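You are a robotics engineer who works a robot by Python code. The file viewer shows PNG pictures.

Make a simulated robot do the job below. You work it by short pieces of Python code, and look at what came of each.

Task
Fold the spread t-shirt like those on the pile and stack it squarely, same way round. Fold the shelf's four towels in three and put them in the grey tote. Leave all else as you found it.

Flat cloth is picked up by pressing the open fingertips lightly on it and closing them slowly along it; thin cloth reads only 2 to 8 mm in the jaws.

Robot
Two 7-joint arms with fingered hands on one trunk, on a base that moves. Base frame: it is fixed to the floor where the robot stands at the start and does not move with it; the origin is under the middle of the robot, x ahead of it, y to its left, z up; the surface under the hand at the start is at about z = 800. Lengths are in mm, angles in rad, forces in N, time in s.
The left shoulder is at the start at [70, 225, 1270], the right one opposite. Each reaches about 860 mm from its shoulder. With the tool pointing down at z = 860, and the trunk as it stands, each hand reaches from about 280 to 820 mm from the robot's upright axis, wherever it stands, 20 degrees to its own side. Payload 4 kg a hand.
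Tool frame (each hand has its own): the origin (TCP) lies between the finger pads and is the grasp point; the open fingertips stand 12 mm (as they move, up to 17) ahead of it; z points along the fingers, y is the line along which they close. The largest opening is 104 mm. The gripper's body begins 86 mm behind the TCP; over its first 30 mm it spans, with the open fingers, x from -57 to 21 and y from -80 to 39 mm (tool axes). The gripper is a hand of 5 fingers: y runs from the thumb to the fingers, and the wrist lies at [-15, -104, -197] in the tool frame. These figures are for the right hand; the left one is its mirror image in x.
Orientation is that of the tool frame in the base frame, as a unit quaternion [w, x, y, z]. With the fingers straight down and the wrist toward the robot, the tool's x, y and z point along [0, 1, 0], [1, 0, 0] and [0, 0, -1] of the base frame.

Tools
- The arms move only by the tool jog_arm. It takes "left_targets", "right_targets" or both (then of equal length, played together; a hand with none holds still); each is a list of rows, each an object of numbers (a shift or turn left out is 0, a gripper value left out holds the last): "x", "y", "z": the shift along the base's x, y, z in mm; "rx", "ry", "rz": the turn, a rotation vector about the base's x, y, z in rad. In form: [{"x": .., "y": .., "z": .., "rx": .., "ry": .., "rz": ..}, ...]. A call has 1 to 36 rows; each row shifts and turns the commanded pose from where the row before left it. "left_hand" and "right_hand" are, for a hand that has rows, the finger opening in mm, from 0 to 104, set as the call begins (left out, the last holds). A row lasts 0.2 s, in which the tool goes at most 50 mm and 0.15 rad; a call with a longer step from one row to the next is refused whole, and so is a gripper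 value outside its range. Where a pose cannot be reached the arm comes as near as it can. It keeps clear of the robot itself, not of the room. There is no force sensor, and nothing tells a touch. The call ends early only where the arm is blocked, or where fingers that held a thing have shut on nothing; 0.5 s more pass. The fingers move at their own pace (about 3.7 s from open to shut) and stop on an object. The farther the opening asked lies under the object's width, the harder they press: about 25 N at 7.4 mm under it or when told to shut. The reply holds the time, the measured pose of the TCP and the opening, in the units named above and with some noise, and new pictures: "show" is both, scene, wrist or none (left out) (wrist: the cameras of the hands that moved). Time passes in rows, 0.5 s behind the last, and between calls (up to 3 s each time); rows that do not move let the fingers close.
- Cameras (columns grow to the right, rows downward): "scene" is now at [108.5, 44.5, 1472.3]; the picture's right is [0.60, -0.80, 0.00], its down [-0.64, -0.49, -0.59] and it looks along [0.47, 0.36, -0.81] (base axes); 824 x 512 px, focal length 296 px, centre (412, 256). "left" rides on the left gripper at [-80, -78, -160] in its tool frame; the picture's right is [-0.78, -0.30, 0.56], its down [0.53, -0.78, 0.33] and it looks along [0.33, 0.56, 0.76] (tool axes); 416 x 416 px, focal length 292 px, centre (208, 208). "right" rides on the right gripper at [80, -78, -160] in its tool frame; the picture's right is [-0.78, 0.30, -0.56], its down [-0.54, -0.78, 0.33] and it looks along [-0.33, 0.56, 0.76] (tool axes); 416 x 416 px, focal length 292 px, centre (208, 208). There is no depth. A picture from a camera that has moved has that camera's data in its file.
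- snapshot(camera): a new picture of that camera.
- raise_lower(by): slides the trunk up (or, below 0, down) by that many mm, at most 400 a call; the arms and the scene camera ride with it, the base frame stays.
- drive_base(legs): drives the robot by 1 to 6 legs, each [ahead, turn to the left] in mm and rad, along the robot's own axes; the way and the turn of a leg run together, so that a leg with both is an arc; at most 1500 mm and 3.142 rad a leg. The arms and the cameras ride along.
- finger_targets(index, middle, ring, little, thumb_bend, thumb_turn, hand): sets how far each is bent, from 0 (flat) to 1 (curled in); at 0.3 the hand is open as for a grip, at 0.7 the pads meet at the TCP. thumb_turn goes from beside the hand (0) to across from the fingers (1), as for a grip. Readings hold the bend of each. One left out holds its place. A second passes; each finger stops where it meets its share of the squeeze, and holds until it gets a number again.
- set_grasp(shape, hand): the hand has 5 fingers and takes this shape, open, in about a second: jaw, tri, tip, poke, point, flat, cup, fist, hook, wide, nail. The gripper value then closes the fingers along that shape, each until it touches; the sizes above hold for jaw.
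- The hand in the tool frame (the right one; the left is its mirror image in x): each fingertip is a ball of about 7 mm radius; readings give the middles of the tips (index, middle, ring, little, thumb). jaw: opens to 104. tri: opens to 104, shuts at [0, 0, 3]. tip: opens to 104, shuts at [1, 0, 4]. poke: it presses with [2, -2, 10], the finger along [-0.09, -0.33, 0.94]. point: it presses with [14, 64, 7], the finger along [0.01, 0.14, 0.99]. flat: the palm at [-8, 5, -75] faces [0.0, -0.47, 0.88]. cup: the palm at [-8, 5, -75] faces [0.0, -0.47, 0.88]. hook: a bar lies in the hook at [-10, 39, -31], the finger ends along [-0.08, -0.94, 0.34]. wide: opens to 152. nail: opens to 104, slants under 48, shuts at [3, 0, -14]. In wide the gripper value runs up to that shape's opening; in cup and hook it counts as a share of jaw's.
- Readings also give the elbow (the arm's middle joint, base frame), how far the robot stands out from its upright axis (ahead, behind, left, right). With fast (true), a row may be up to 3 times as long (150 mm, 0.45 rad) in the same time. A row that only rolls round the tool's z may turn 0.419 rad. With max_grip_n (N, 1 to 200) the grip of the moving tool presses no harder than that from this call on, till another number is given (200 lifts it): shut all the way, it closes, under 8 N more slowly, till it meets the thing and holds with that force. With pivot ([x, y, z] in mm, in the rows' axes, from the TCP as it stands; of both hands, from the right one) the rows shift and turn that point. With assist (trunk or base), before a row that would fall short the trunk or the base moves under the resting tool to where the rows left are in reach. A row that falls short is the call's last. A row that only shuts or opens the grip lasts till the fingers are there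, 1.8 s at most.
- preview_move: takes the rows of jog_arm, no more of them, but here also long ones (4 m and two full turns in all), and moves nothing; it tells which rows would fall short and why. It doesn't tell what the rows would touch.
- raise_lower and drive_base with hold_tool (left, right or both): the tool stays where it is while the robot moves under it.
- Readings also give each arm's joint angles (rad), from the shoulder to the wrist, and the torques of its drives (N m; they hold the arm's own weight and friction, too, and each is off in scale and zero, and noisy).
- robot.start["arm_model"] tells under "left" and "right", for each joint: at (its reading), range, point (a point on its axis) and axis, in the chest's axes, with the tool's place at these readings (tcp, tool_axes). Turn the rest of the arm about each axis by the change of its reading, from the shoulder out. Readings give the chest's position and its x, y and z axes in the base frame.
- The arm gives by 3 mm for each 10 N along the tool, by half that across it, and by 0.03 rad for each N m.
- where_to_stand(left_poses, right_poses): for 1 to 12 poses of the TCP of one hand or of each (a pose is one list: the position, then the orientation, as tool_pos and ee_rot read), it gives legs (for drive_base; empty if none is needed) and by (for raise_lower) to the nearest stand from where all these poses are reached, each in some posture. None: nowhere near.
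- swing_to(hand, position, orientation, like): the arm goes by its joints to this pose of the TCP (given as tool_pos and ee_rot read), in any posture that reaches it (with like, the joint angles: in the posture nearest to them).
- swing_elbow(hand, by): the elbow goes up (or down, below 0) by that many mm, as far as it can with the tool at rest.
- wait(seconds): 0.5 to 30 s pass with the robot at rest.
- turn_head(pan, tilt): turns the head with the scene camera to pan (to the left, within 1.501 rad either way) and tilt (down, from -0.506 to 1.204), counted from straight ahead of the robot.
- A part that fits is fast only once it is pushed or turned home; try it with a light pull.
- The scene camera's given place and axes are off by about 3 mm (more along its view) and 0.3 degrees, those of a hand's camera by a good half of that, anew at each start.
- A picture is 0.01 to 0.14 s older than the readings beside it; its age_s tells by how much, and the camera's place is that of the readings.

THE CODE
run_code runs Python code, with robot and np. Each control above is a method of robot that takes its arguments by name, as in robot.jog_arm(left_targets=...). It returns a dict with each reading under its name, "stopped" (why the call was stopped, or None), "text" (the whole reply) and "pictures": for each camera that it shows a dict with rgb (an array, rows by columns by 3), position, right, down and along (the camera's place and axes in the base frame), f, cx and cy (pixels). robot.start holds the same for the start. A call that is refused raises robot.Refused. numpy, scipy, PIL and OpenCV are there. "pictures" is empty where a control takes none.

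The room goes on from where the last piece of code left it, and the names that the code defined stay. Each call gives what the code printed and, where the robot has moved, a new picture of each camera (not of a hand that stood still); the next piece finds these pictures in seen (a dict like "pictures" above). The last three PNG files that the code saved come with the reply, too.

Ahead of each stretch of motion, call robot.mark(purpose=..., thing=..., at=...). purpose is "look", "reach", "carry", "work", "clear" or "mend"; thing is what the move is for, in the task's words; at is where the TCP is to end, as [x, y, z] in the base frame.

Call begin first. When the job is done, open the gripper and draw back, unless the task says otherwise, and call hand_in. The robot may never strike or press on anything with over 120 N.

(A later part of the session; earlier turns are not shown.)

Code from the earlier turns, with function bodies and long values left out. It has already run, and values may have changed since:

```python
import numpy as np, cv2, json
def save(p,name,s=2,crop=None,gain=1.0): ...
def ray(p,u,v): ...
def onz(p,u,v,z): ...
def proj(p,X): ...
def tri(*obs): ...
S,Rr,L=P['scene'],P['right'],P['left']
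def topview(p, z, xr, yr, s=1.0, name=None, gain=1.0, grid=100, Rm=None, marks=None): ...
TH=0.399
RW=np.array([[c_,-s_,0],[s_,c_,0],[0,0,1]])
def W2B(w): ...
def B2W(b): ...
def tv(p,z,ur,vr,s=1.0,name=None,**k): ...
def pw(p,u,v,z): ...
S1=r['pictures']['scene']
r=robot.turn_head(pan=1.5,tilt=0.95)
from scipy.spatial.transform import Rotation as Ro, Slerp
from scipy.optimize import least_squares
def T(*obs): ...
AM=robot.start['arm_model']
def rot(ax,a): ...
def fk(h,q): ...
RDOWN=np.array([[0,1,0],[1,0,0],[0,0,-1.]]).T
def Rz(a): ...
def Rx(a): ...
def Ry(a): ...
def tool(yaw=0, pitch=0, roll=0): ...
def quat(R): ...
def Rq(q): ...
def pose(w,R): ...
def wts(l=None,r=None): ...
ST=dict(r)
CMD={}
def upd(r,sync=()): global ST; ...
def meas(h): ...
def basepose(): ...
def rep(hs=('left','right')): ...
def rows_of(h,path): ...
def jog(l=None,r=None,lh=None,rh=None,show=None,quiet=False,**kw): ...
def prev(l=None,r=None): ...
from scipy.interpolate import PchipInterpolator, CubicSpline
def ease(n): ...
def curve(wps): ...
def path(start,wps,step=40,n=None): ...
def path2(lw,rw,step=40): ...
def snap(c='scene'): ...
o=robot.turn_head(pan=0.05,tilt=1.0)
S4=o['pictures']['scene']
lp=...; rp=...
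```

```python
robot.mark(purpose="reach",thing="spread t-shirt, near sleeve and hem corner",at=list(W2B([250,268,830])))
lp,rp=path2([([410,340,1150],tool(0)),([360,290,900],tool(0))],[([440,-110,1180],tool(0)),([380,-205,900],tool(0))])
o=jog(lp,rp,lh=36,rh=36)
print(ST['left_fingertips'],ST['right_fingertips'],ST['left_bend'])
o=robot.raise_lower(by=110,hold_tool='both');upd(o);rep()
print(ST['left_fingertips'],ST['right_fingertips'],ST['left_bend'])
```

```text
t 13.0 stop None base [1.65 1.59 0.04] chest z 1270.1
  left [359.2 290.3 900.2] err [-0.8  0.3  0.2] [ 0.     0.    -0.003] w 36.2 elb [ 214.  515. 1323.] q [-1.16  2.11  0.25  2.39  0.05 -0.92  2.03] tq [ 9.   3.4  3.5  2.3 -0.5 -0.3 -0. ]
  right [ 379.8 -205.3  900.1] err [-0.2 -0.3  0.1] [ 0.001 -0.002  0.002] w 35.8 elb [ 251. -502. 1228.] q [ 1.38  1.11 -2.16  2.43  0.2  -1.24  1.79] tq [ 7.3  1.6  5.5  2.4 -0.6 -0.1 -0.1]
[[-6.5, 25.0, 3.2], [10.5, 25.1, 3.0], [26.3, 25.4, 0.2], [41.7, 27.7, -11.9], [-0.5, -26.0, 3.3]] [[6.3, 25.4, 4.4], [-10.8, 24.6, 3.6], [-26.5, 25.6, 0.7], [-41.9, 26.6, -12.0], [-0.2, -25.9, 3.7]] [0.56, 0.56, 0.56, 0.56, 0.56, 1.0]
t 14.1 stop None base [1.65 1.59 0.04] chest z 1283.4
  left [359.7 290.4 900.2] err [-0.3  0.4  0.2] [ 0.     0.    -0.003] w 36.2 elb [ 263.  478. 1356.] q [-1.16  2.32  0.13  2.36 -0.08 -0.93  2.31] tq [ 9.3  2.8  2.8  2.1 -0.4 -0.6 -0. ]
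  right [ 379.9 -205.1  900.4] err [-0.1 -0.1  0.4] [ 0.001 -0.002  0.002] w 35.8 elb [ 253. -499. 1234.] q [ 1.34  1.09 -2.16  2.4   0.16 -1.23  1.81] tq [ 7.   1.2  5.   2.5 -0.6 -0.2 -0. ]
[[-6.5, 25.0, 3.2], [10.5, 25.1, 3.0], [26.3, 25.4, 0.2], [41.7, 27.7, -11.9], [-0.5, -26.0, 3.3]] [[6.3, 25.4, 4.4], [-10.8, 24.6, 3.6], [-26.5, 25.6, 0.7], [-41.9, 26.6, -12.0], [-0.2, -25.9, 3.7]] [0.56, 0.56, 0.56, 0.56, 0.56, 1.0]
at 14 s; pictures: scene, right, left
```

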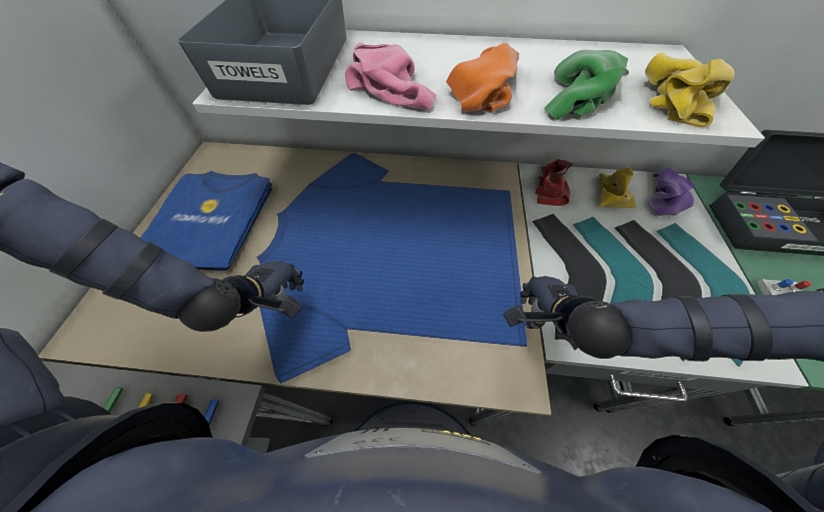

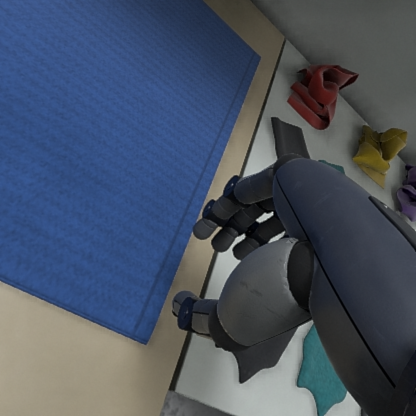

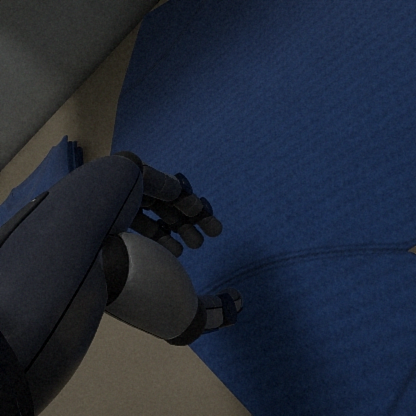

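```python
def chest(stand=None):
    if stand is None:
        return B2W(ST['chest position']), RW.T@np.array(ST['chest axes']).T
    return np.array([stand[0],stand[1],stand[3]],float),Rz(stand[2])
def fkw(h,q,stand=None):
    c,Rc=chest(stand);p,R,pts=fk(h,q)
    return c+Rc@p,Rc@R,c+pts@Rc.T
def swivel(h,pts):
    s,e,w=pts[1],pts[3],pts[5];n=(w-s)/np.linalg.norm(w-s)
    d=np.array([0,0,-1.]);d=d-n*(d@n);d/=np.linalg.norm(d)
    o=np.cross(n,d)*(1 if h=='left' else -1)
    return np.arctan2((e-s)@o,(e-s)@d)
def ik(h,p,R,q0,stand=None,sw=None,wq=2.0):
    lo,hi=np.array(AM[h]['range']).T
    def res(q):
        pp,RR,pts=fkw(h,q,stand)
        r_=[pp-p,300*Ro.from_matrix(RR@R.T).as_rotvec(),wq*(q-q0)]
        if sw is not None:
            r_.append([30*np.angle(np.exp(1j*(swivel(h,pts)-sw)))])
        return np.concatenate(r_)
    s=least_squares(res,np.clip(q0,lo+1e-3,hi-1e-3),bounds=(lo,hi),max_nfev=60)
    pp,RR,pts=fkw(h,s.x,stand)
    return s.x,np.linalg.norm(pp-p)+300*Ro.from_matrix(RR@R.T).magnitude(),pts
q=np.array(ST['left_joint angles']);p,R,pts=fkw('left',q);print(p,swivel('left',pts),swivel('right',fkw('right',ST['right_joint angles'])[2]))
p,R=CMD['left']
for sw in np.arange(2.4,0,-0.2):
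    q,e,pts=ik('left',p,R,q,sw=sw,wq=0.5);print(round(sw,1),round(swivel('left',pts),2),q.round(2),round(e,1),pts[3].round())
print()
q=np.array(ST['right_joint angles'])
for sw in np.arange(1.8,0,-0.2):
    q,e,pts=ik('left',p,R,q,sw=sw,wq=0.5);print(round(sw,1),round(swivel('left',pts),2),q.round(2),round(e,1),pts[3].round())
print(pw(snap('right'),147,345,802))
```

```text
[359.32119338 290.63298487 900.02574042] 2.5607916288252377 1.8610011858260156
2.4 2.52 [-1.15  2.28  0.15  2.36 -0.05 -0.91  2.26] 4.1 [ 253.  487. 1353.]
2.2 2.45 [-1.15  2.22  0.18  2.36 -0.02 -0.9   2.18] 7.2 [ 238.  498. 1347.]
2.0 2.4 [-1.15  2.17  0.21  2.37  0.01 -0.89  2.11] 10.1 [ 227.  507. 1342.]
1.8 2.36 [-1.15  2.13  0.23  2.37  0.03 -0.88  2.06] 12.6 [ 217.  513. 1338.]
1.6 2.33 [-1.15  2.1   0.24  2.37  0.05 -0.87  2.01] 15.0 [ 208.  519. 1335.]
1.4 2.3 [-1.15  2.07  0.26  2.37  0.06 -0.87  1.97] 17.2 [ 200.  523. 1331.]
1.2 2.28 [-1.15  2.04  0.27  2.37  0.08 -0.86  1.94] 19.3 [ 193.  527. 1328.]
1.0 2.25 [-1.15  2.01  0.28  2.38  0.09 -0.86  1.9 ] 21.3 [ 187.  530. 1325.]
0.8 2.23 [-1.15  1.99  0.29  2.38  0.11 -0.85  1.87] 23.2 [ 181.  533. 1323.]
0.6 2.21 [-1.15  1.97  0.3   2.38  0.12 -0.85  1.84] 25.0 [ 175.  535. 1320.]
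0.4 2.2 [-1.15  1.95  0.31  2.38  0.13 -0.85  1.82] 26.8 [ 169.  538. 1318.]
0.2 2.18 [-1.15  1.93  0.32  2.38  0.14 -0.84  1.79] 28.5 [ 164.  540. 1316.]

1.8 1.8 [ 0.87  1.36 -1.62  2.36  0.21 -0.98  1.43] 0.0 [ 112.  549. 1225.]
1.6 1.6 [ 0.16  1.29 -0.84  2.36  0.26 -1.03  1.21] 0.0 [  74.  542. 1182.]
1.4 1.4 [-0.16  1.15 -0.45  2.36  0.3  -1.08  1.  ] 0.0 [  40.  525. 1139.]
1.2 1.2 [-0.29  0.98 -0.25  2.36  0.33 -1.14  0.8 ] 0.0 [  12.  497. 1097.]
1.0 1.0 [-0.34  0.8  -0.12  2.36  0.34 -1.2   0.61] 0.0 [ -10.  461. 1059.]
0.8 0.8 [-0.36  0.62 -0.02  2.36  0.34 -1.26  0.42] 0.0 [ -25.  416. 1025.]
0.6 0.6 [-0.35  0.44  0.06  2.36  0.33 -1.33  0.23] 0.0 [-32. 367. 998.]
0.4 0.4 [-0.33  0.27  0.14  2.36  0.3  -1.38  0.05] 0.0 [-31. 313. 977.]
0.2 0.2 [-0.3   0.09  0.23  2.36  0.27 -1.44 -0.14] 0.0 [-21. 258. 964.]
[ 334.4 -229.9  802. ]
at 14 s; pictures: none, as the robot has not moved
```

```python
o=robot.raise_lower(by=100);upd(o,('left','right'));rep()
q0=np.array(ST['left_joint angles'])
pt,Rt=np.array([250,268,880.]),tool(0)
q1,e,pts=ik('left',pt,Rt,np.array([-0.16,1.15,-0.45,2.0,0.3,-1.08,1.]),sw=1.4,wq=0.5);print(q1.round(2),e,pts[3].round())
for t in np.linspace(0,1,6):
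    p,R,pts=fkw('left',q0+(q1-q0)*t);print(p.round(),pts[3].round())
```

```text
t 16.0 stop None base [1.65 1.59 0.04] chest z 1383.1
  left [360.  290.2 999.4] err [0. 0. 0.] [0. 0. 0.] w 36.2 elb [ 263.  478. 1455.] q [-1.16  2.32  0.13  2.36 -0.07 -0.93  2.31] tq [ 9.8  2.8  2.3  2.2 -0.4 -0.6 -0. ]
  right [ 380.  -205.3  999.5] err [0. 0. 0.] [0. 0. 0.] w 35.8 elb [ 254. -499. 1335.] q [ 1.34  1.09 -2.17  2.4   0.16 -1.23  1.82] tq [ 7.5  1.5  5.4  2.7 -0.5 -0.2 -0.1]
[-0.67  0.85 -0.38  2.22 -0.24 -0.8   1.02] 0.003480696560923169 [ -77.  464. 1197.]
[360. 290. 999.] [ 264.  478. 1455.]
[344. 359. 993.] [ 182.  530. 1436.]
[311. 395. 972.] [  98.  556. 1395.]
[276. 392. 939.] [  21.  553. 1337.]
[252. 348. 904.] [ -39.  521. 1268.]
[250. 268. 880.] [ -77.  464. 1197.]
at 16 s; pictures: scene, right, left
```

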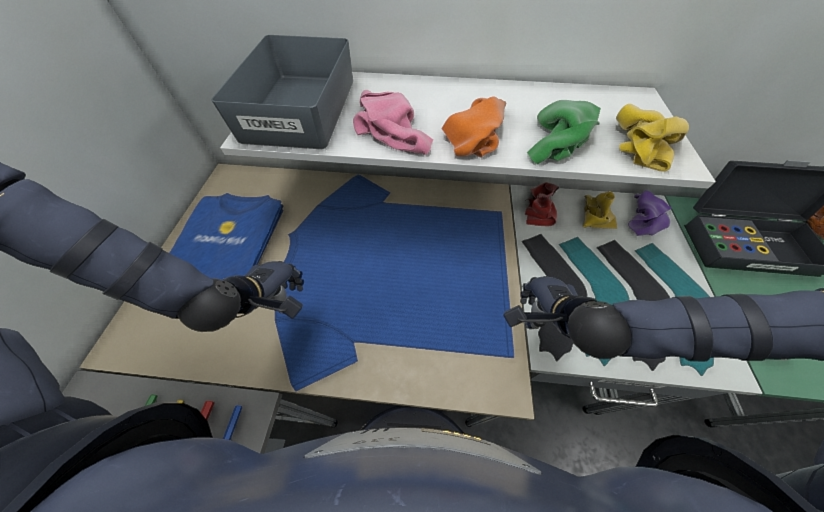

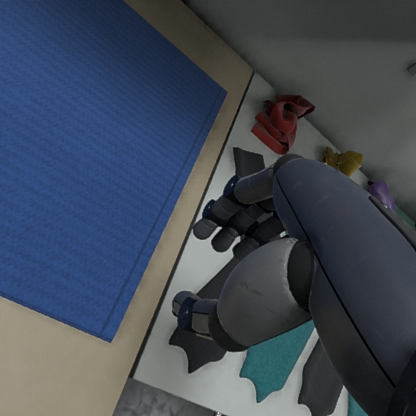

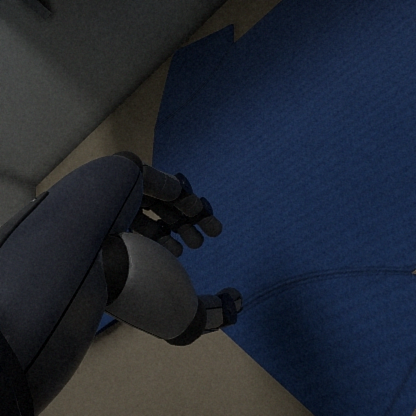

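```python
S5=seen['scene']
o=robot.swing_to(hand='left',position=list(W2B(pt)),orientation=quat(RW@Rt),like=[float(a) for a in q1]);upd(o,('left',));rep()
CMD['left']=(pt,Rt)
lp,rp=path2([([251,270,820],tool(0))],[([364,-212,820],tool(0))])
o=jog(lp,rp,show='wrist')
PL,PR=o['pictures']['left'],o['pictures']['right']
save(PL,'l.png',2,gain=2.5);save(PR,'r.png',2)
```

```text
t 19.5 stop None base [1.65 1.59 0.04] chest z 1382.5
  left [250.2 267.7 880. ] err [0. 0. 0.] [0. 0. 0.] w 36.2 elb [ -82.  459. 1193.] q [-0.69  0.82 -0.35  2.22 -0.22 -0.8   0.97] tq [-1.8  6.   2.5  6.3 -0.3  0.4  0. ]
  right [ 379.7 -205.5 1000.2] err [-0.3 -0.2  0.7] [-0.001 -0.003 -0.   ] w 35.8 elb [ 253. -499. 1334.] q [ 1.35  1.09 -2.17  2.4   0.17 -1.23  1.81] tq [ 7.5  1.8  5.3  2.8 -0.5 -0.2 -0.1]
t 21.2 stop None base [1.65 1.59 0.04] chest z 1382.9
  left [251.  269.9 819.7] err [-0.  -0.1 -0.3] [-0.001  0.002 -0.   ] w 36.2 elb [ -82.  433. 1166.] q [-0.62  0.72 -0.4   2.   -0.28 -0.66  0.97] tq [-1.6  5.3  2.1  6.2 -0.4  0.4  0. ]
  right [ 364.1 -211.8  820.9] err [0.1 0.2 0.9] [ 0.002  0.001 -0.008] w 35.8 elb [ 263. -452. 1232.] q [ 0.9   0.86 -2.15  1.9  -0.2  -1.06  2.09] tq [ 7.7  3.7  4.1  2.9 -0.5 -0.5 -0.1]
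at 21 s; pictures: scene, right, left, l.png, r.png
```

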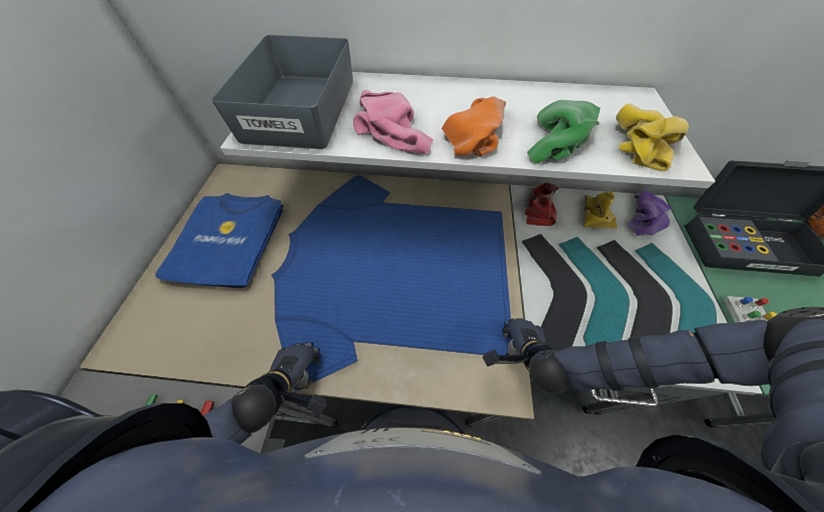

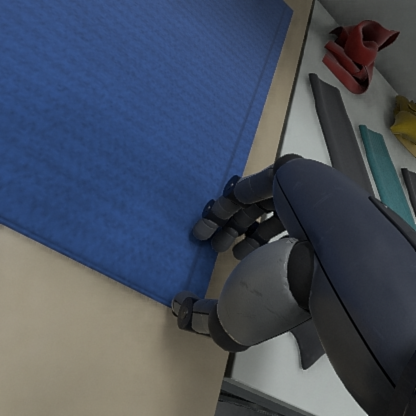

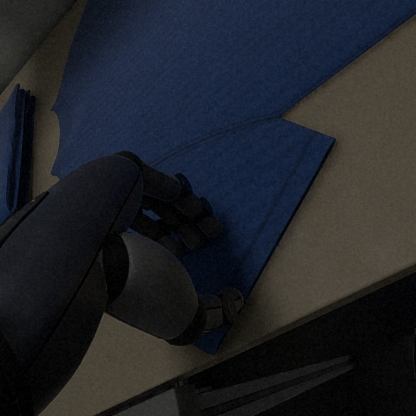

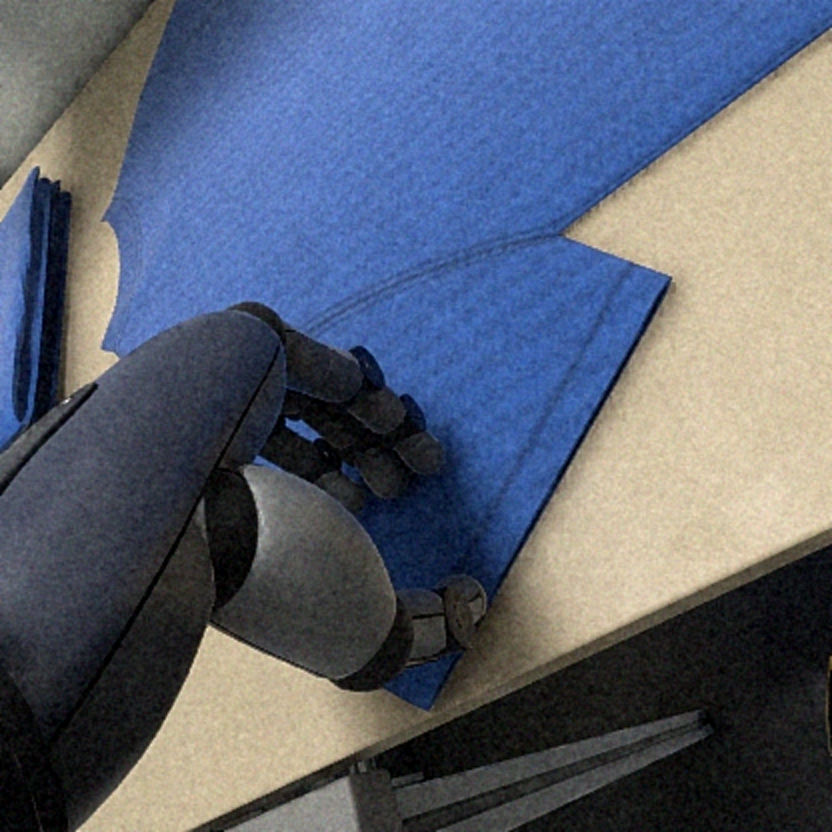

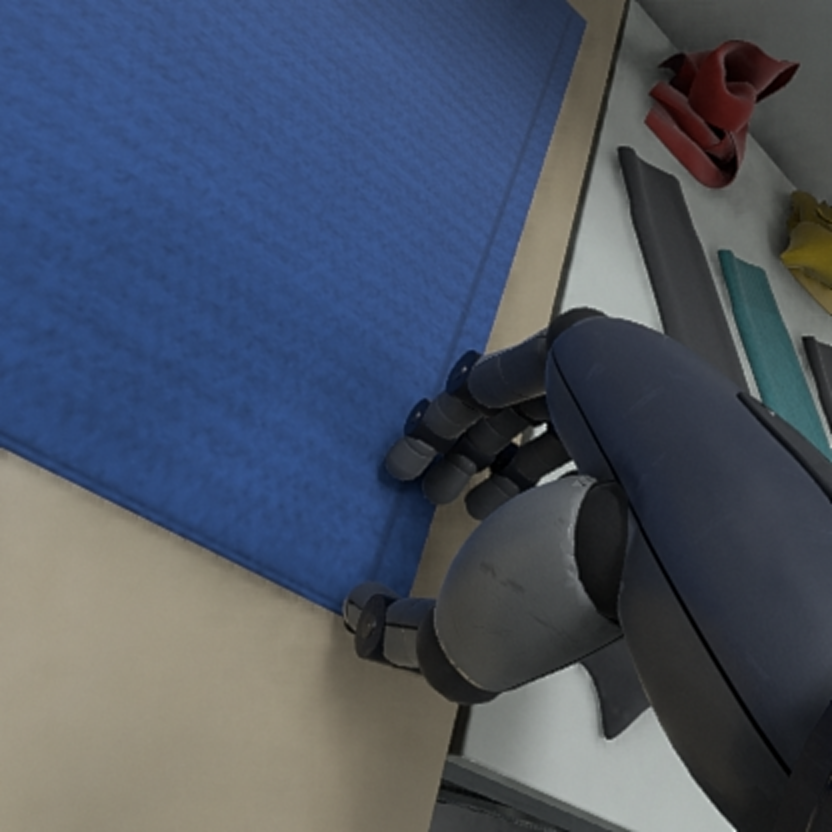

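```python
def jac(h,q):
    p0,R0,_=fkw(h,q);J=np.zeros((6,7))
    for i in range(7):
        d=np.array(q,float);d[i]+=1e-4;p,R,_=fkw(h,d)
        J[:3,i]=(p-p0)/1e-4/1000;J[3:,i]=Ro.from_matrix(R@R0.T).as_rotvec()/1e-4
    return J
TREF={}
def tref():
    for h in('left','right'): TREF[h]=np.array(ST[h+'_joint torques'])
def force(h):
    J=jac(h,ST[h+'_joint angles'])[:3]
    return -np.linalg.lstsq(J.T,np.array(ST[h+'_joint torques'])-TREF[h],rcond=None)[0]
def sh(h,d,R=None): return (CMD[h][0]+np.array(d,float),CMD[h][1] if R is None else R)
tref()
for dz in(-6,-3):
    o=jog([sh('left',[0,0,dz])],[sh('right',[0,0,dz])])
    print('F',force('left').round(1),force('right').round(1),ST['left_fingertips'],ST['right_fingertips'])
```

```text
t 21.7 stop None base [1.65 1.59 0.04] chest z 1383.0
  left [251.  269.8 814.1] err [ 0.  -0.2  0.1] [-0.001  0.002 -0.   ] w 36.2 elb [ -82.  430. 1163.] q [-0.61  0.71 -0.4   1.98 -0.29 -0.65  0.97] tq [-1.1  4.9  1.8  5.4 -0.4  0.5  0. ]
  right [ 364.5 -211.9  814.9] err [0.5 0.1 0.9] [ 0.002  0.001 -0.008] w 35.8 elb [ 263. -449. 1229.] q [ 0.89  0.85 -2.14  1.87 -0.21 -1.05  2.1 ] tq [ 7.   3.4  4.   2.7 -0.6 -0.4 -0. ]
F [-2.4  0.9  4.8] [-0.4 -0.7  2.5] [[-6.5, 25.0, 3.2], [10.5, 25.1, 3.0], [26.3, 25.4, 0.2], [41.7, 27.7, -11.9], [-0.5, -26.0, 3.3]] [[6.3, 25.4, 4.4], [-10.8, 24.6, 3.6], [-26.5, 25.6, 0.7], [-41.9, 26.6, -12.0], [-0.2, -25.9, 3.7]]
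t 22.2 stop None base [1.65 1.59 0.04] chest z 1383.1
  left [251.2 269.7 813.5] err [ 0.2 -0.3  2.5] [-0.002 -0.001 -0.   ] w 36.5 elb [ -83.  429. 1162.] q [-0.61  0.7  -0.41  1.97 -0.29 -0.64  0.97] tq [-1.8  5.1  0.8  4.2 -0.   0.1 -0. ]
  right [ 364.7 -211.9  813.2] err [0.7 0.1 2.2] [ 0.002 -0.003 -0.008] w 36.2 elb [ 263. -449. 1227.] q [ 0.88  0.84 -2.14  1.86 -0.22 -1.05  2.1 ] tq [ 6.4  2.8  3.6  2.2 -0.4 -0.2 -0. ]
F [-1.8  1.1  7.9] [-1.2 -1.6  6.4] [[-6.5, 25.0, 3.2], [10.5, 25.1, 3.0], [26.3, 25.4, 0.2], [41.7, 27.7, -11.9], [-0.5, -26.0, 3.3]] [[6.3, 25.4, 4.4], [-11.5, 24.1, 4.1], [-26.5, 25.6, 0.7], [-41.9, 26.6, -12.0], [-0.2, -25.9, 3.7]]
at 22 s; pictures: scene, right, left
```

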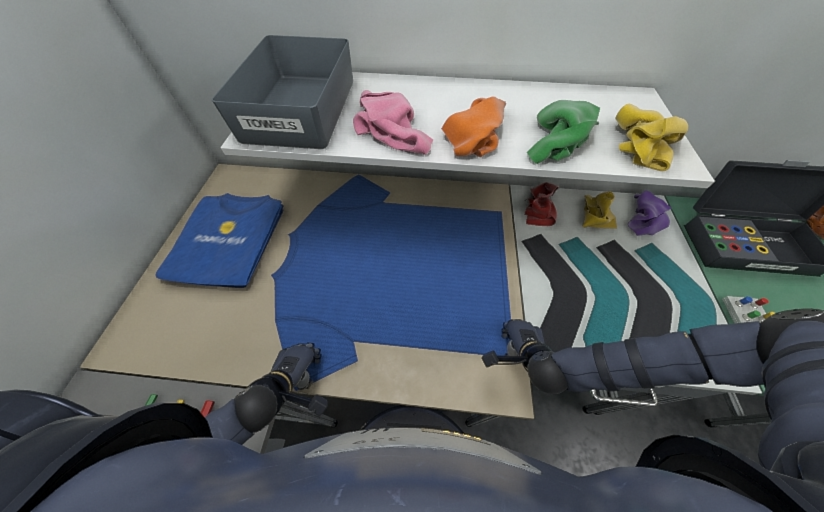

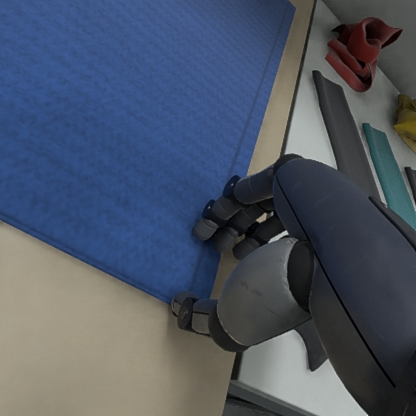

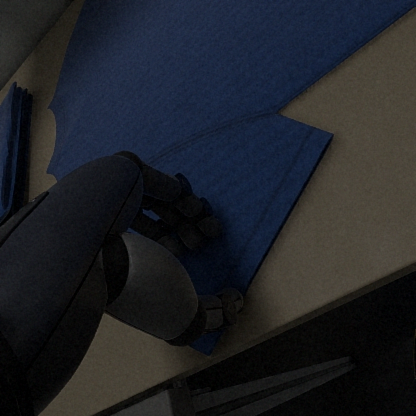

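```python
robot.mark(purpose="work",thing="spread t-shirt, fold the near side in",at=list(W2B([625,270,830])))
lp=[sh('left',[2.7*(i+1),0,0]) for i in range(6)];rp=[sh('right',[2.7*(i+1),0,0]) for i in range(6)]
o=jog(lp+lp[-1:]*2,rp+rp[-1:]*2,lh=0,rh=0,show='wrist')
print('F',force('left').round(1),force('right').round(1),ST['left_fingertips'],ST['right_fingertips'])
PL,PR=o['pictures']['left'],o['pictures']['right']
save(PL,'l.png',4,gain=2.5,crop=(110,150,350,380));save(PR,'r.png',4,crop=(80,150,320,380),gain=1.4)
```

```text
t 24.3 stop None base [1.65 1.59 0.04] chest z 1383.0
  left [267.9 268.9 814.1] err [ 0.7 -1.1  3.1] [-0.002 -0.001 -0.   ] w 0.0 elb [ -69.  431. 1156.] q [-0.55  0.71 -0.43  1.96 -0.24 -0.67  0.94] tq [-2.2  5.7  0.8  2.8 -0.1 -0.2 -0.1]
  right [ 380.4 -211.9  813.9] err [0.2 0.1 2.9] [ 0.001 -0.002 -0.005] w 0.0 elb [ 267. -447. 1230.] q [ 0.9   0.84 -2.12  1.84 -0.18 -1.02  2.08] tq [ 6.4  3.1  3.   1.6 -0.2 -0.2 -0.1]
F [-2.2 -0.4 10.8] [-1.7 -1.   8.1] [[-5.4, 3.4, 4.7], [10.5, 3.1, 3.1], [27.2, 0.0, 1.0], [42.2, 1.6, -12.8], [0.7, -11.9, 4.4]] [[5.5, 0.6, 4.3], [-10.5, 1.9, 3.2], [-27.1, 0.0, 0.7], [-43.2, 1.1, -12.5], [-1.6, -13.1, 4.7]]
at 24 s; pictures: scene, right, left, l.png, r.png
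```

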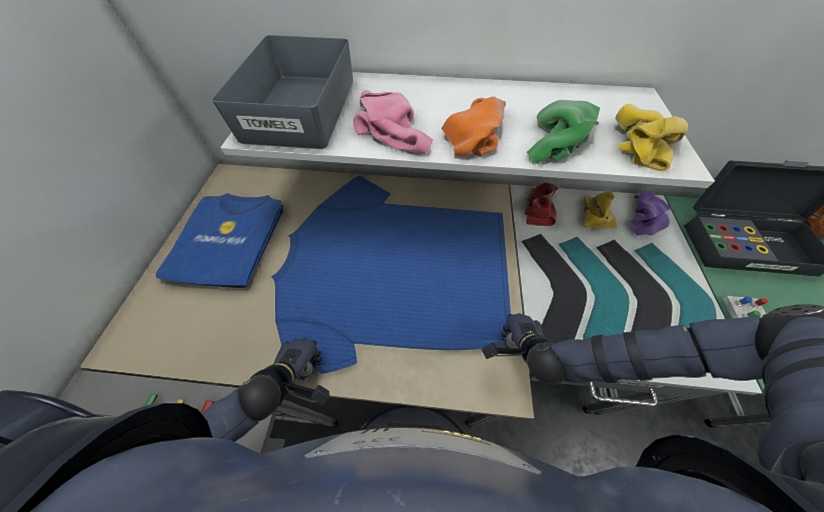

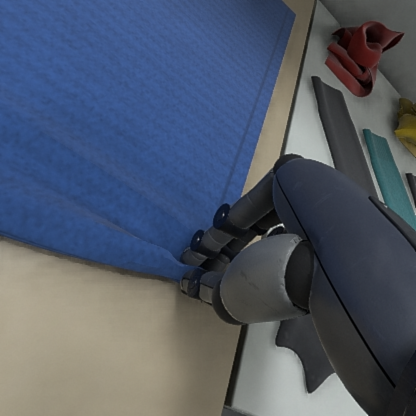

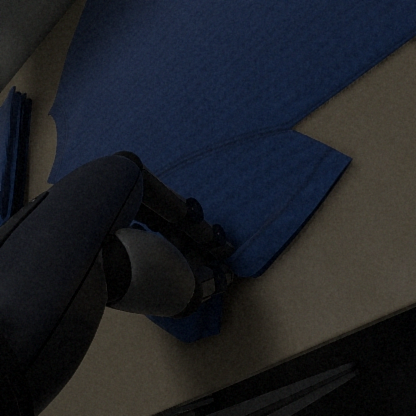

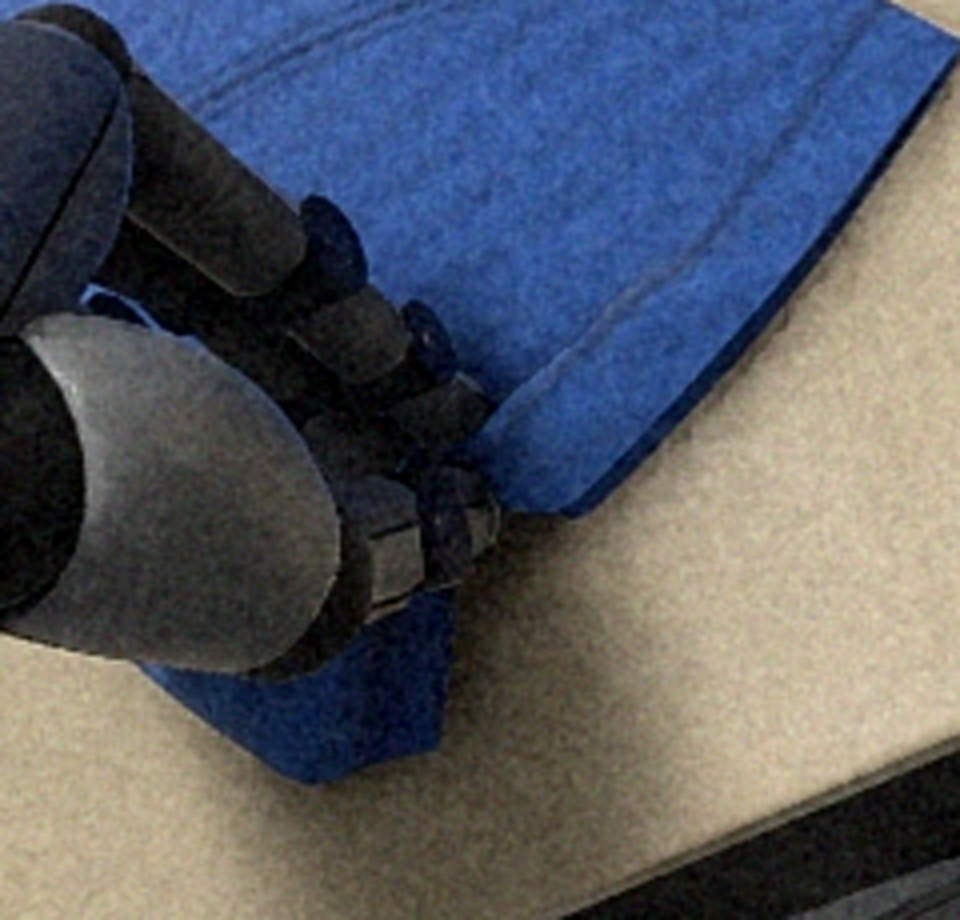

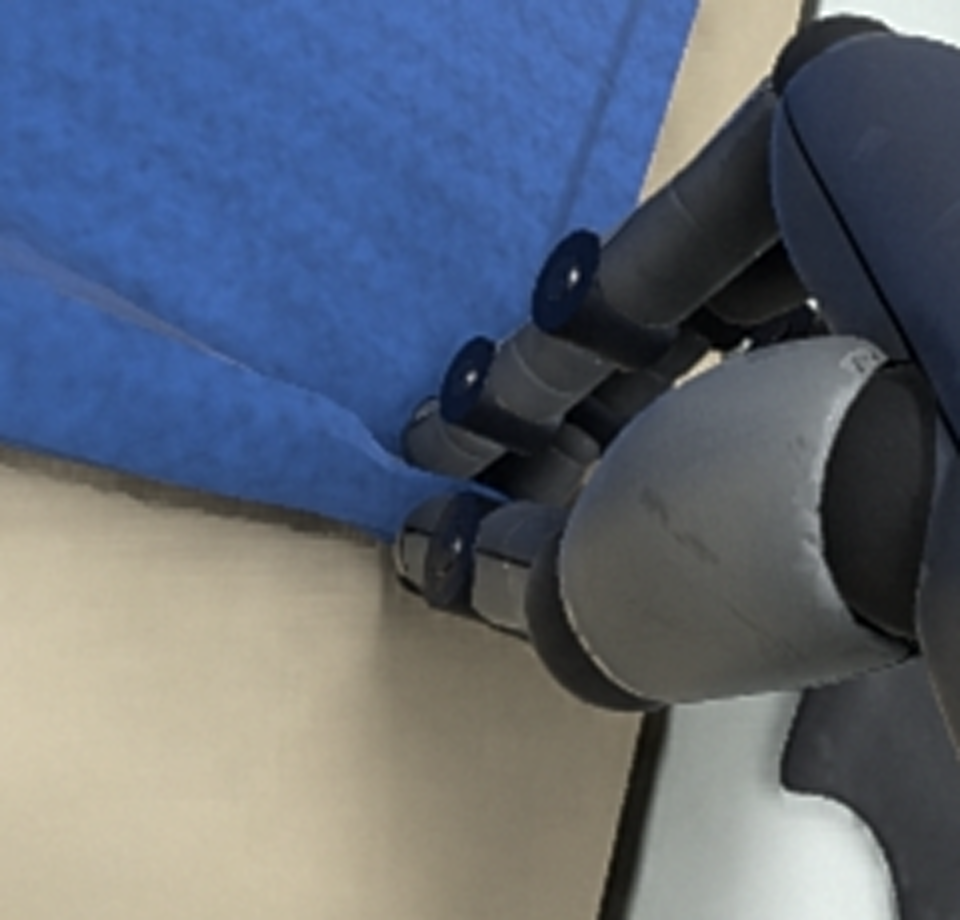

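```python
def arc(p0,p1,H,R0,R1,ts):
    p0=np.array(p0,float);p1=np.array(p1,float);sl=Slerp([0,1],Ro.from_matrix([R0,R1]));out=[]
    for t in ts:
        a=np.pi*t;p=p0+(p1-p0)*(1-np.cos(a))/2;p[2]+=H*np.sin(a)
        out.append((p,sl(t).as_matrix()))
    return out
N=18;ts=np.arange(1,N+1)/N
LA=arc(CMD['left'][0]+[0,0,3],[621,270,830],135,tool(0),tool(0,-0.45),ts)
RA=arc(CMD['right'][0]+[0,0,3],[506,-212,826],42,tool(0),tool(0,-0.45),ts)
prev(LA,RA)
o=jog(LA[:8],RA[:8],show='both')
save(o['pictures']['scene'],'a.png',3,crop=(150,150,600,450),gain=1.3)
```

```text
left hand would fall short: row 18 (row 18: the arm is stretched; short by 6.0 mm and 0.0 rad; the last pose is in reach with the trunk moved by -150.0 mm; with assist the robot looks for a place from which the rows are in reach)
left fingertips at the last pose, as now bent (base frame): [[471.0, 485.0, 824.0], [464.0, 499.0, 825.0], [457.0, 515.0, 830.0], [457.0, 531.0, 840.0], [459.0, 487.0, 831.0]]
right fingertips at the last pose, as now bent (base frame): [[547.0, 7.0, 822.0], [554.0, -9.0, 822.0], [559.0, -25.0, 826.0], [571.0, -37.0, 837.0], [539.0, -5.0, 828.0]]
t 27.0 stop None base [1.65 1.59 0.04] chest z 1382.9
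  left [413.3 269.4 954.2] err [-0.1 -0.6  0.6] [ 0.004 -0.003 -0.002] w 0.0 elb [  92.  456. 1146.] q [ 0.11  0.78 -0.49  2.06  0.47 -1.33  0.65] tq [ 6.4  7.3  5.1  5.4 -0.5  0.5  0. ]
  right [ 432.3 -212.1  861.1] err [ 0.1 -0.1  0.8] [-0.006  0.001 -0.006] w 0.0 elb [ 306. -444. 1287.] q [ 1.2   0.83 -2.16  1.83  0.37 -0.86  1.76] tq [ 9.   2.2  5.4  1.7 -0.4 -0.2 -0. ]
at 27 s; pictures: scene, right, left, a.png
```

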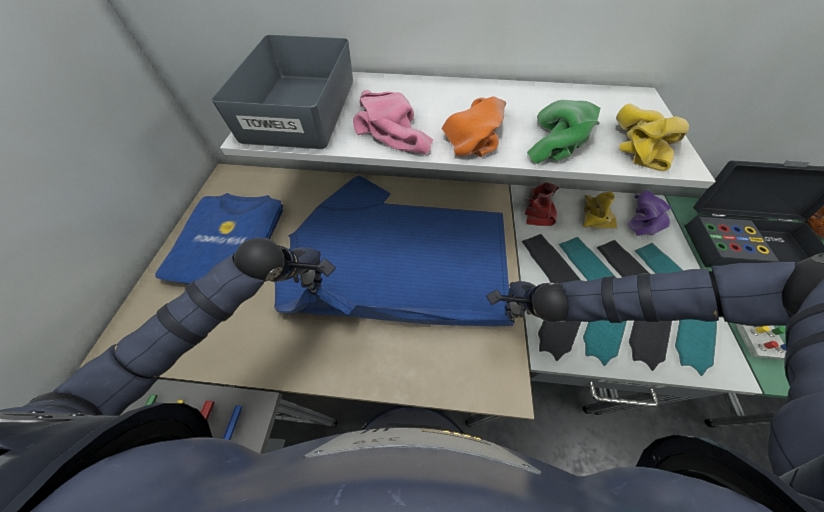

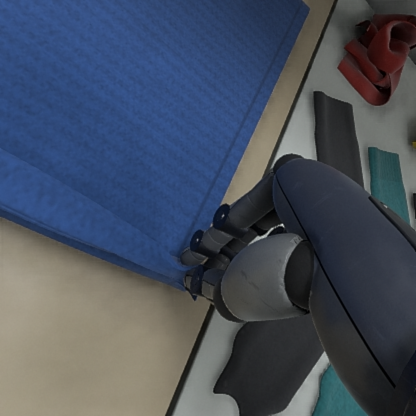

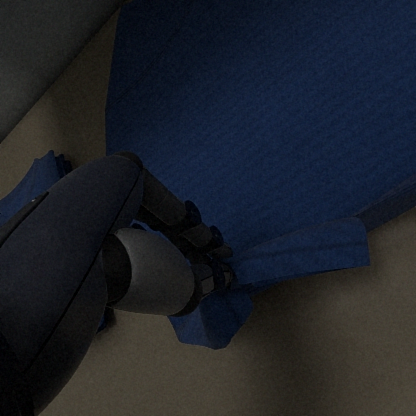

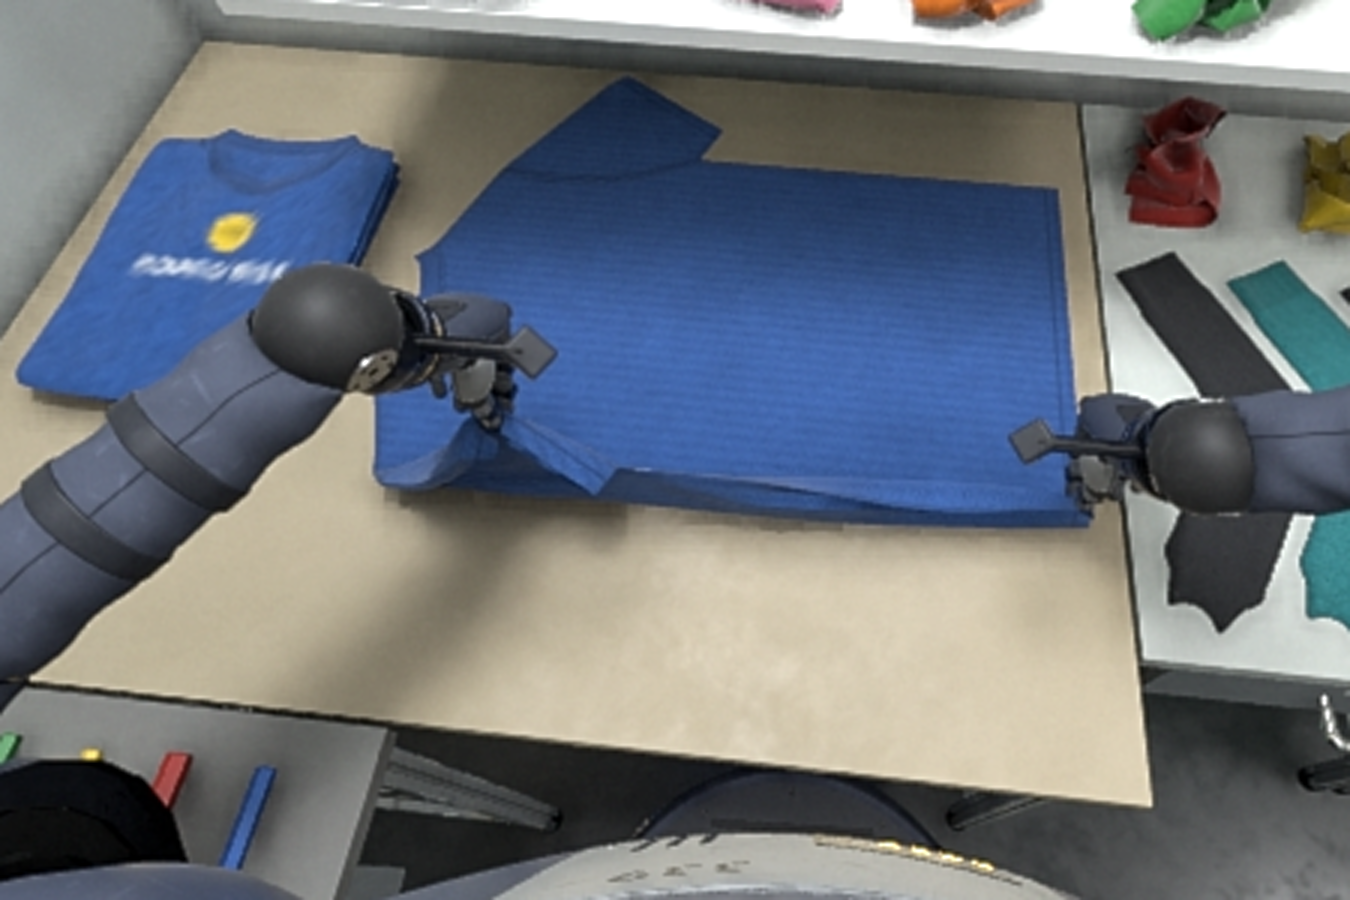

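```python
LB=[(p,tool(0,-0.2-0.1*(i+1)/10)) for i,(p,R) in enumerate(LA[8:])]
o=jog(LB,RA[8:],show='both')
Sx=o['pictures']['scene']
save(Sx,'a.png',3,crop=(150,150,600,450),gain=1.3)
_=tv(Sx,805,(300,1000),(-300,550),1.5,'t0.png',gain=1.3,grid=50)
```

```text
t 30.5 stop None base [1.65 1.59 0.04] chest z 1383.8
  left [621.6 269.7 829.9] err [ 0.6 -0.3 -0.1] [ 0.002 -0.002 -0.001] w 0.0 elb [ 290.  304. 1160.] q [ 0.76  0.24 -0.63  0.63  0.56 -0.92  0.13] tq [15.6  2.6  2.   5.4 -0.2  0.4  0. ]
  right [ 506.1 -212.1  826.7] err [ 0.1 -0.1  0.7] [-0.004 -0.004 -0.003] w 0.0 elb [ 346. -384. 1272.] q [ 1.2   0.61 -2.1   1.3   1.15 -0.67  1.09] tq [11.9  2.1  5.3  0.6 -0.3  0.2 -0. ]
at 31 s; pictures: scene, right, left, a.png, t0.png
```

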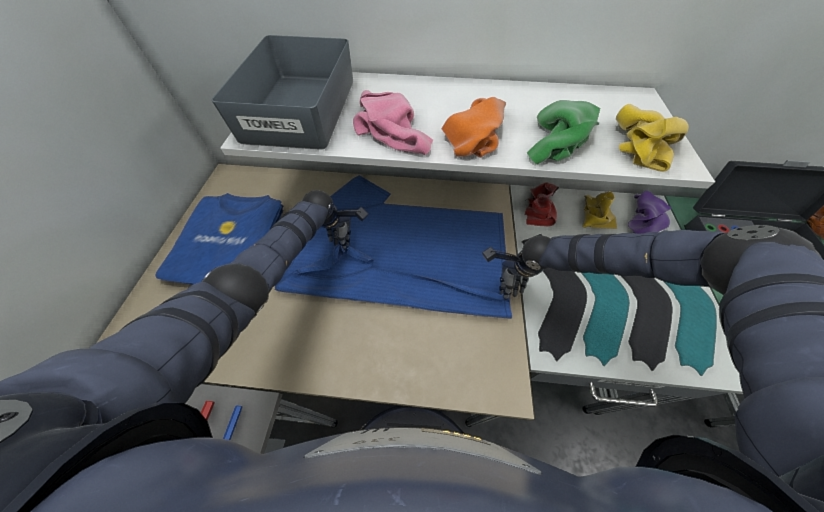

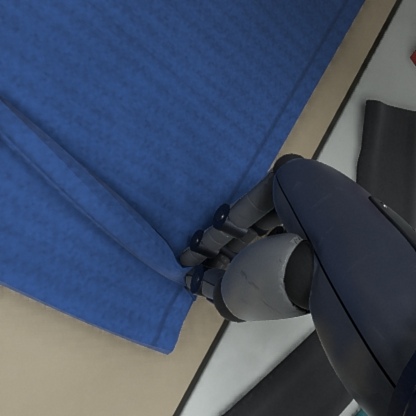

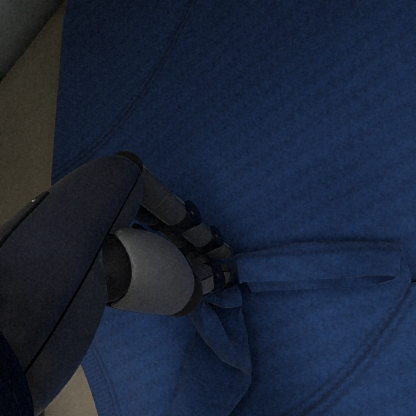

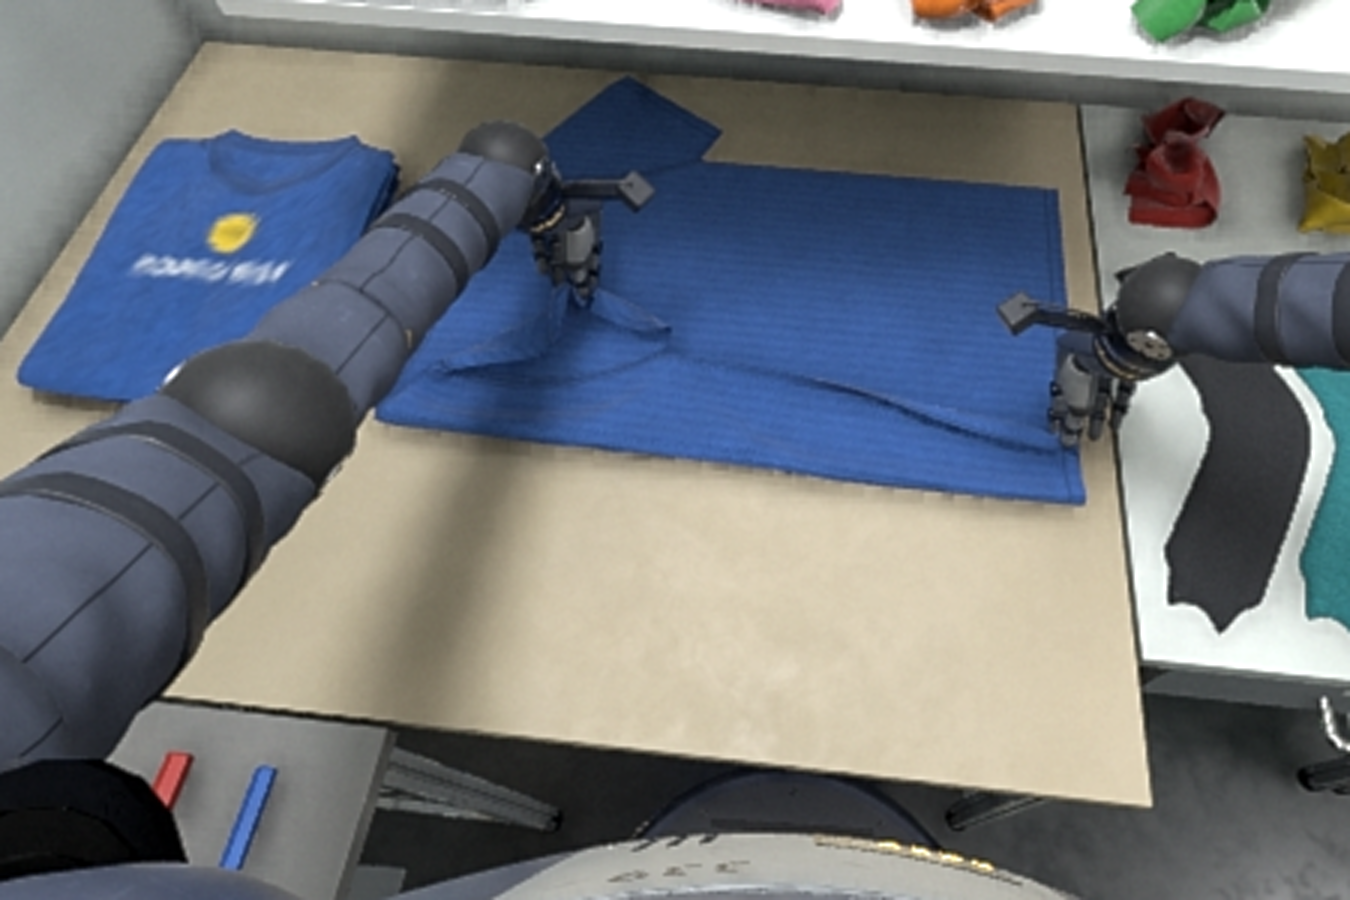

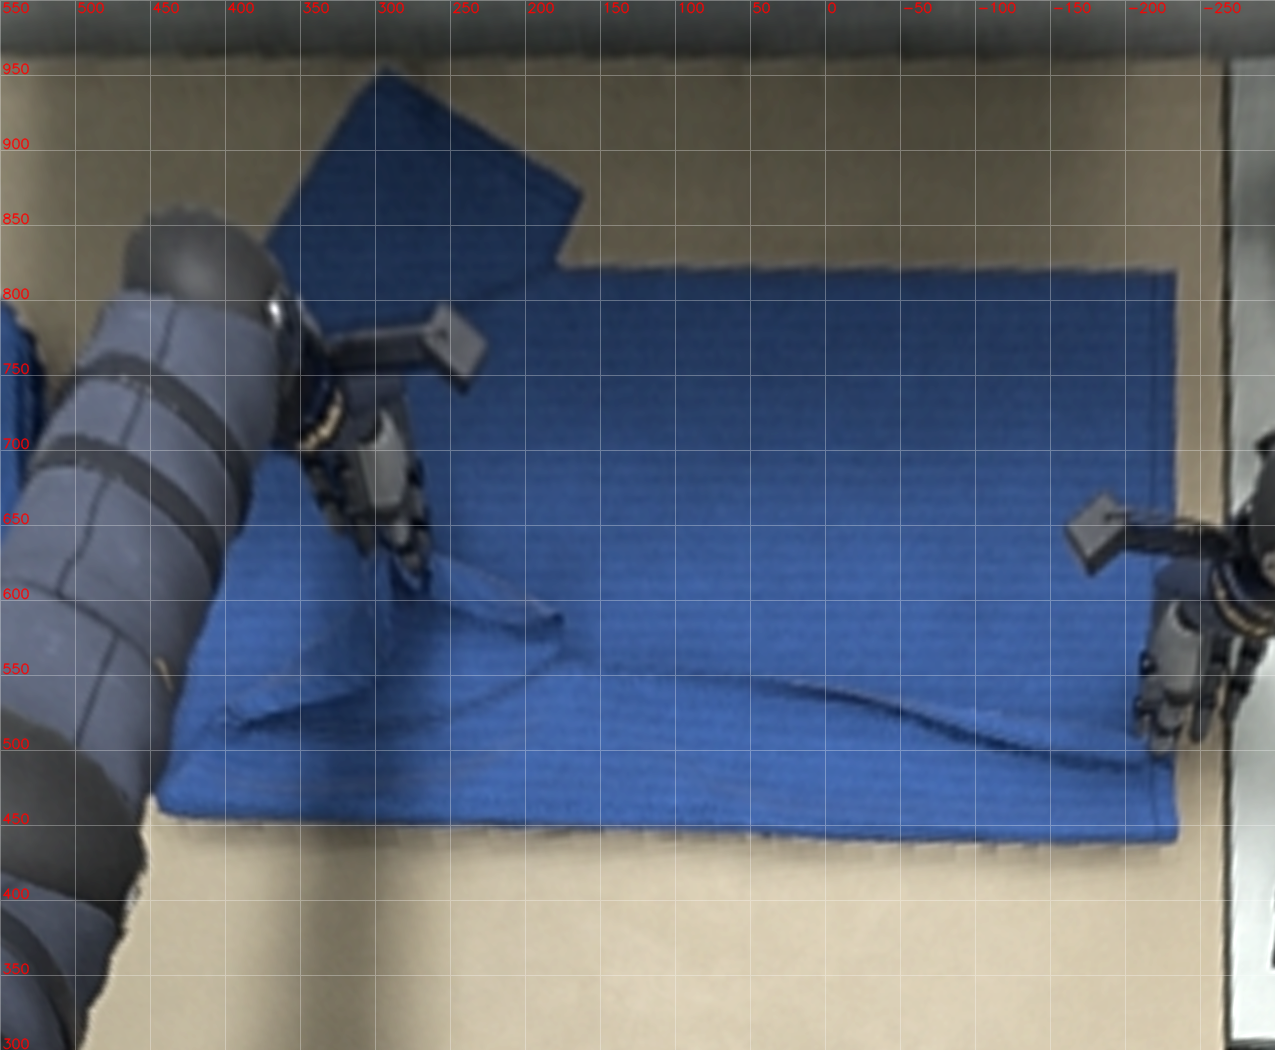

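```python
o=jog([sh('left',[-10,0,0]),sh('left',[-20,0,-1])],quiet=True)
robot.mark(purpose="clear",thing="spread t-shirt",at=list(W2B([590,270,900])))
dl=[[0,0,0],[0,0,1],[1,0,3],[3,0,6],[6,0,10],[10,0,18],[12,0,32],[8,0,52],[0,0,70]]
lp=[sh('left',d) for d in dl];rp=[sh('right',d) for d in dl]
o=jog(lp,rp,lh=40,rh=40,show='both')
Sx=o['pictures']['scene']
save(Sx,'a.png',3,crop=(150,150,600,450),gain=1.3)
_=tv(Sx,805,(300,1000),(-300,550),1.5,'t0.png',gain=1.3,grid=50)
```

```text
t 35.1 stop None base [1.65 1.59 0.04] chest z 1383.2
  left [600.1 270.3 899.1] err [-0.9  0.3  0.1] [ 0.003 -0.004 -0.001] w 39.8 elb [ 257.  354. 1150.] q [ 0.66  0.4  -0.63  1.09  0.56 -1.18  0.29] tq [14.9  3.   3.8  5.1 -0.1  0.4 -0. ]
  right [ 505.9 -212.2  897.3] err [-0.1 -0.2  1.3] [-0.004 -0.004 -0.004] w 41.0 elb [ 342. -412. 1316.] q [ 1.35  0.71 -2.1   1.52  1.17 -0.8   1.12] tq [11.2  0.5  6.6  0.2 -0.2  0.1 -0.1]
at 35 s; pictures: scene, right, left, a.png, t0.png
```

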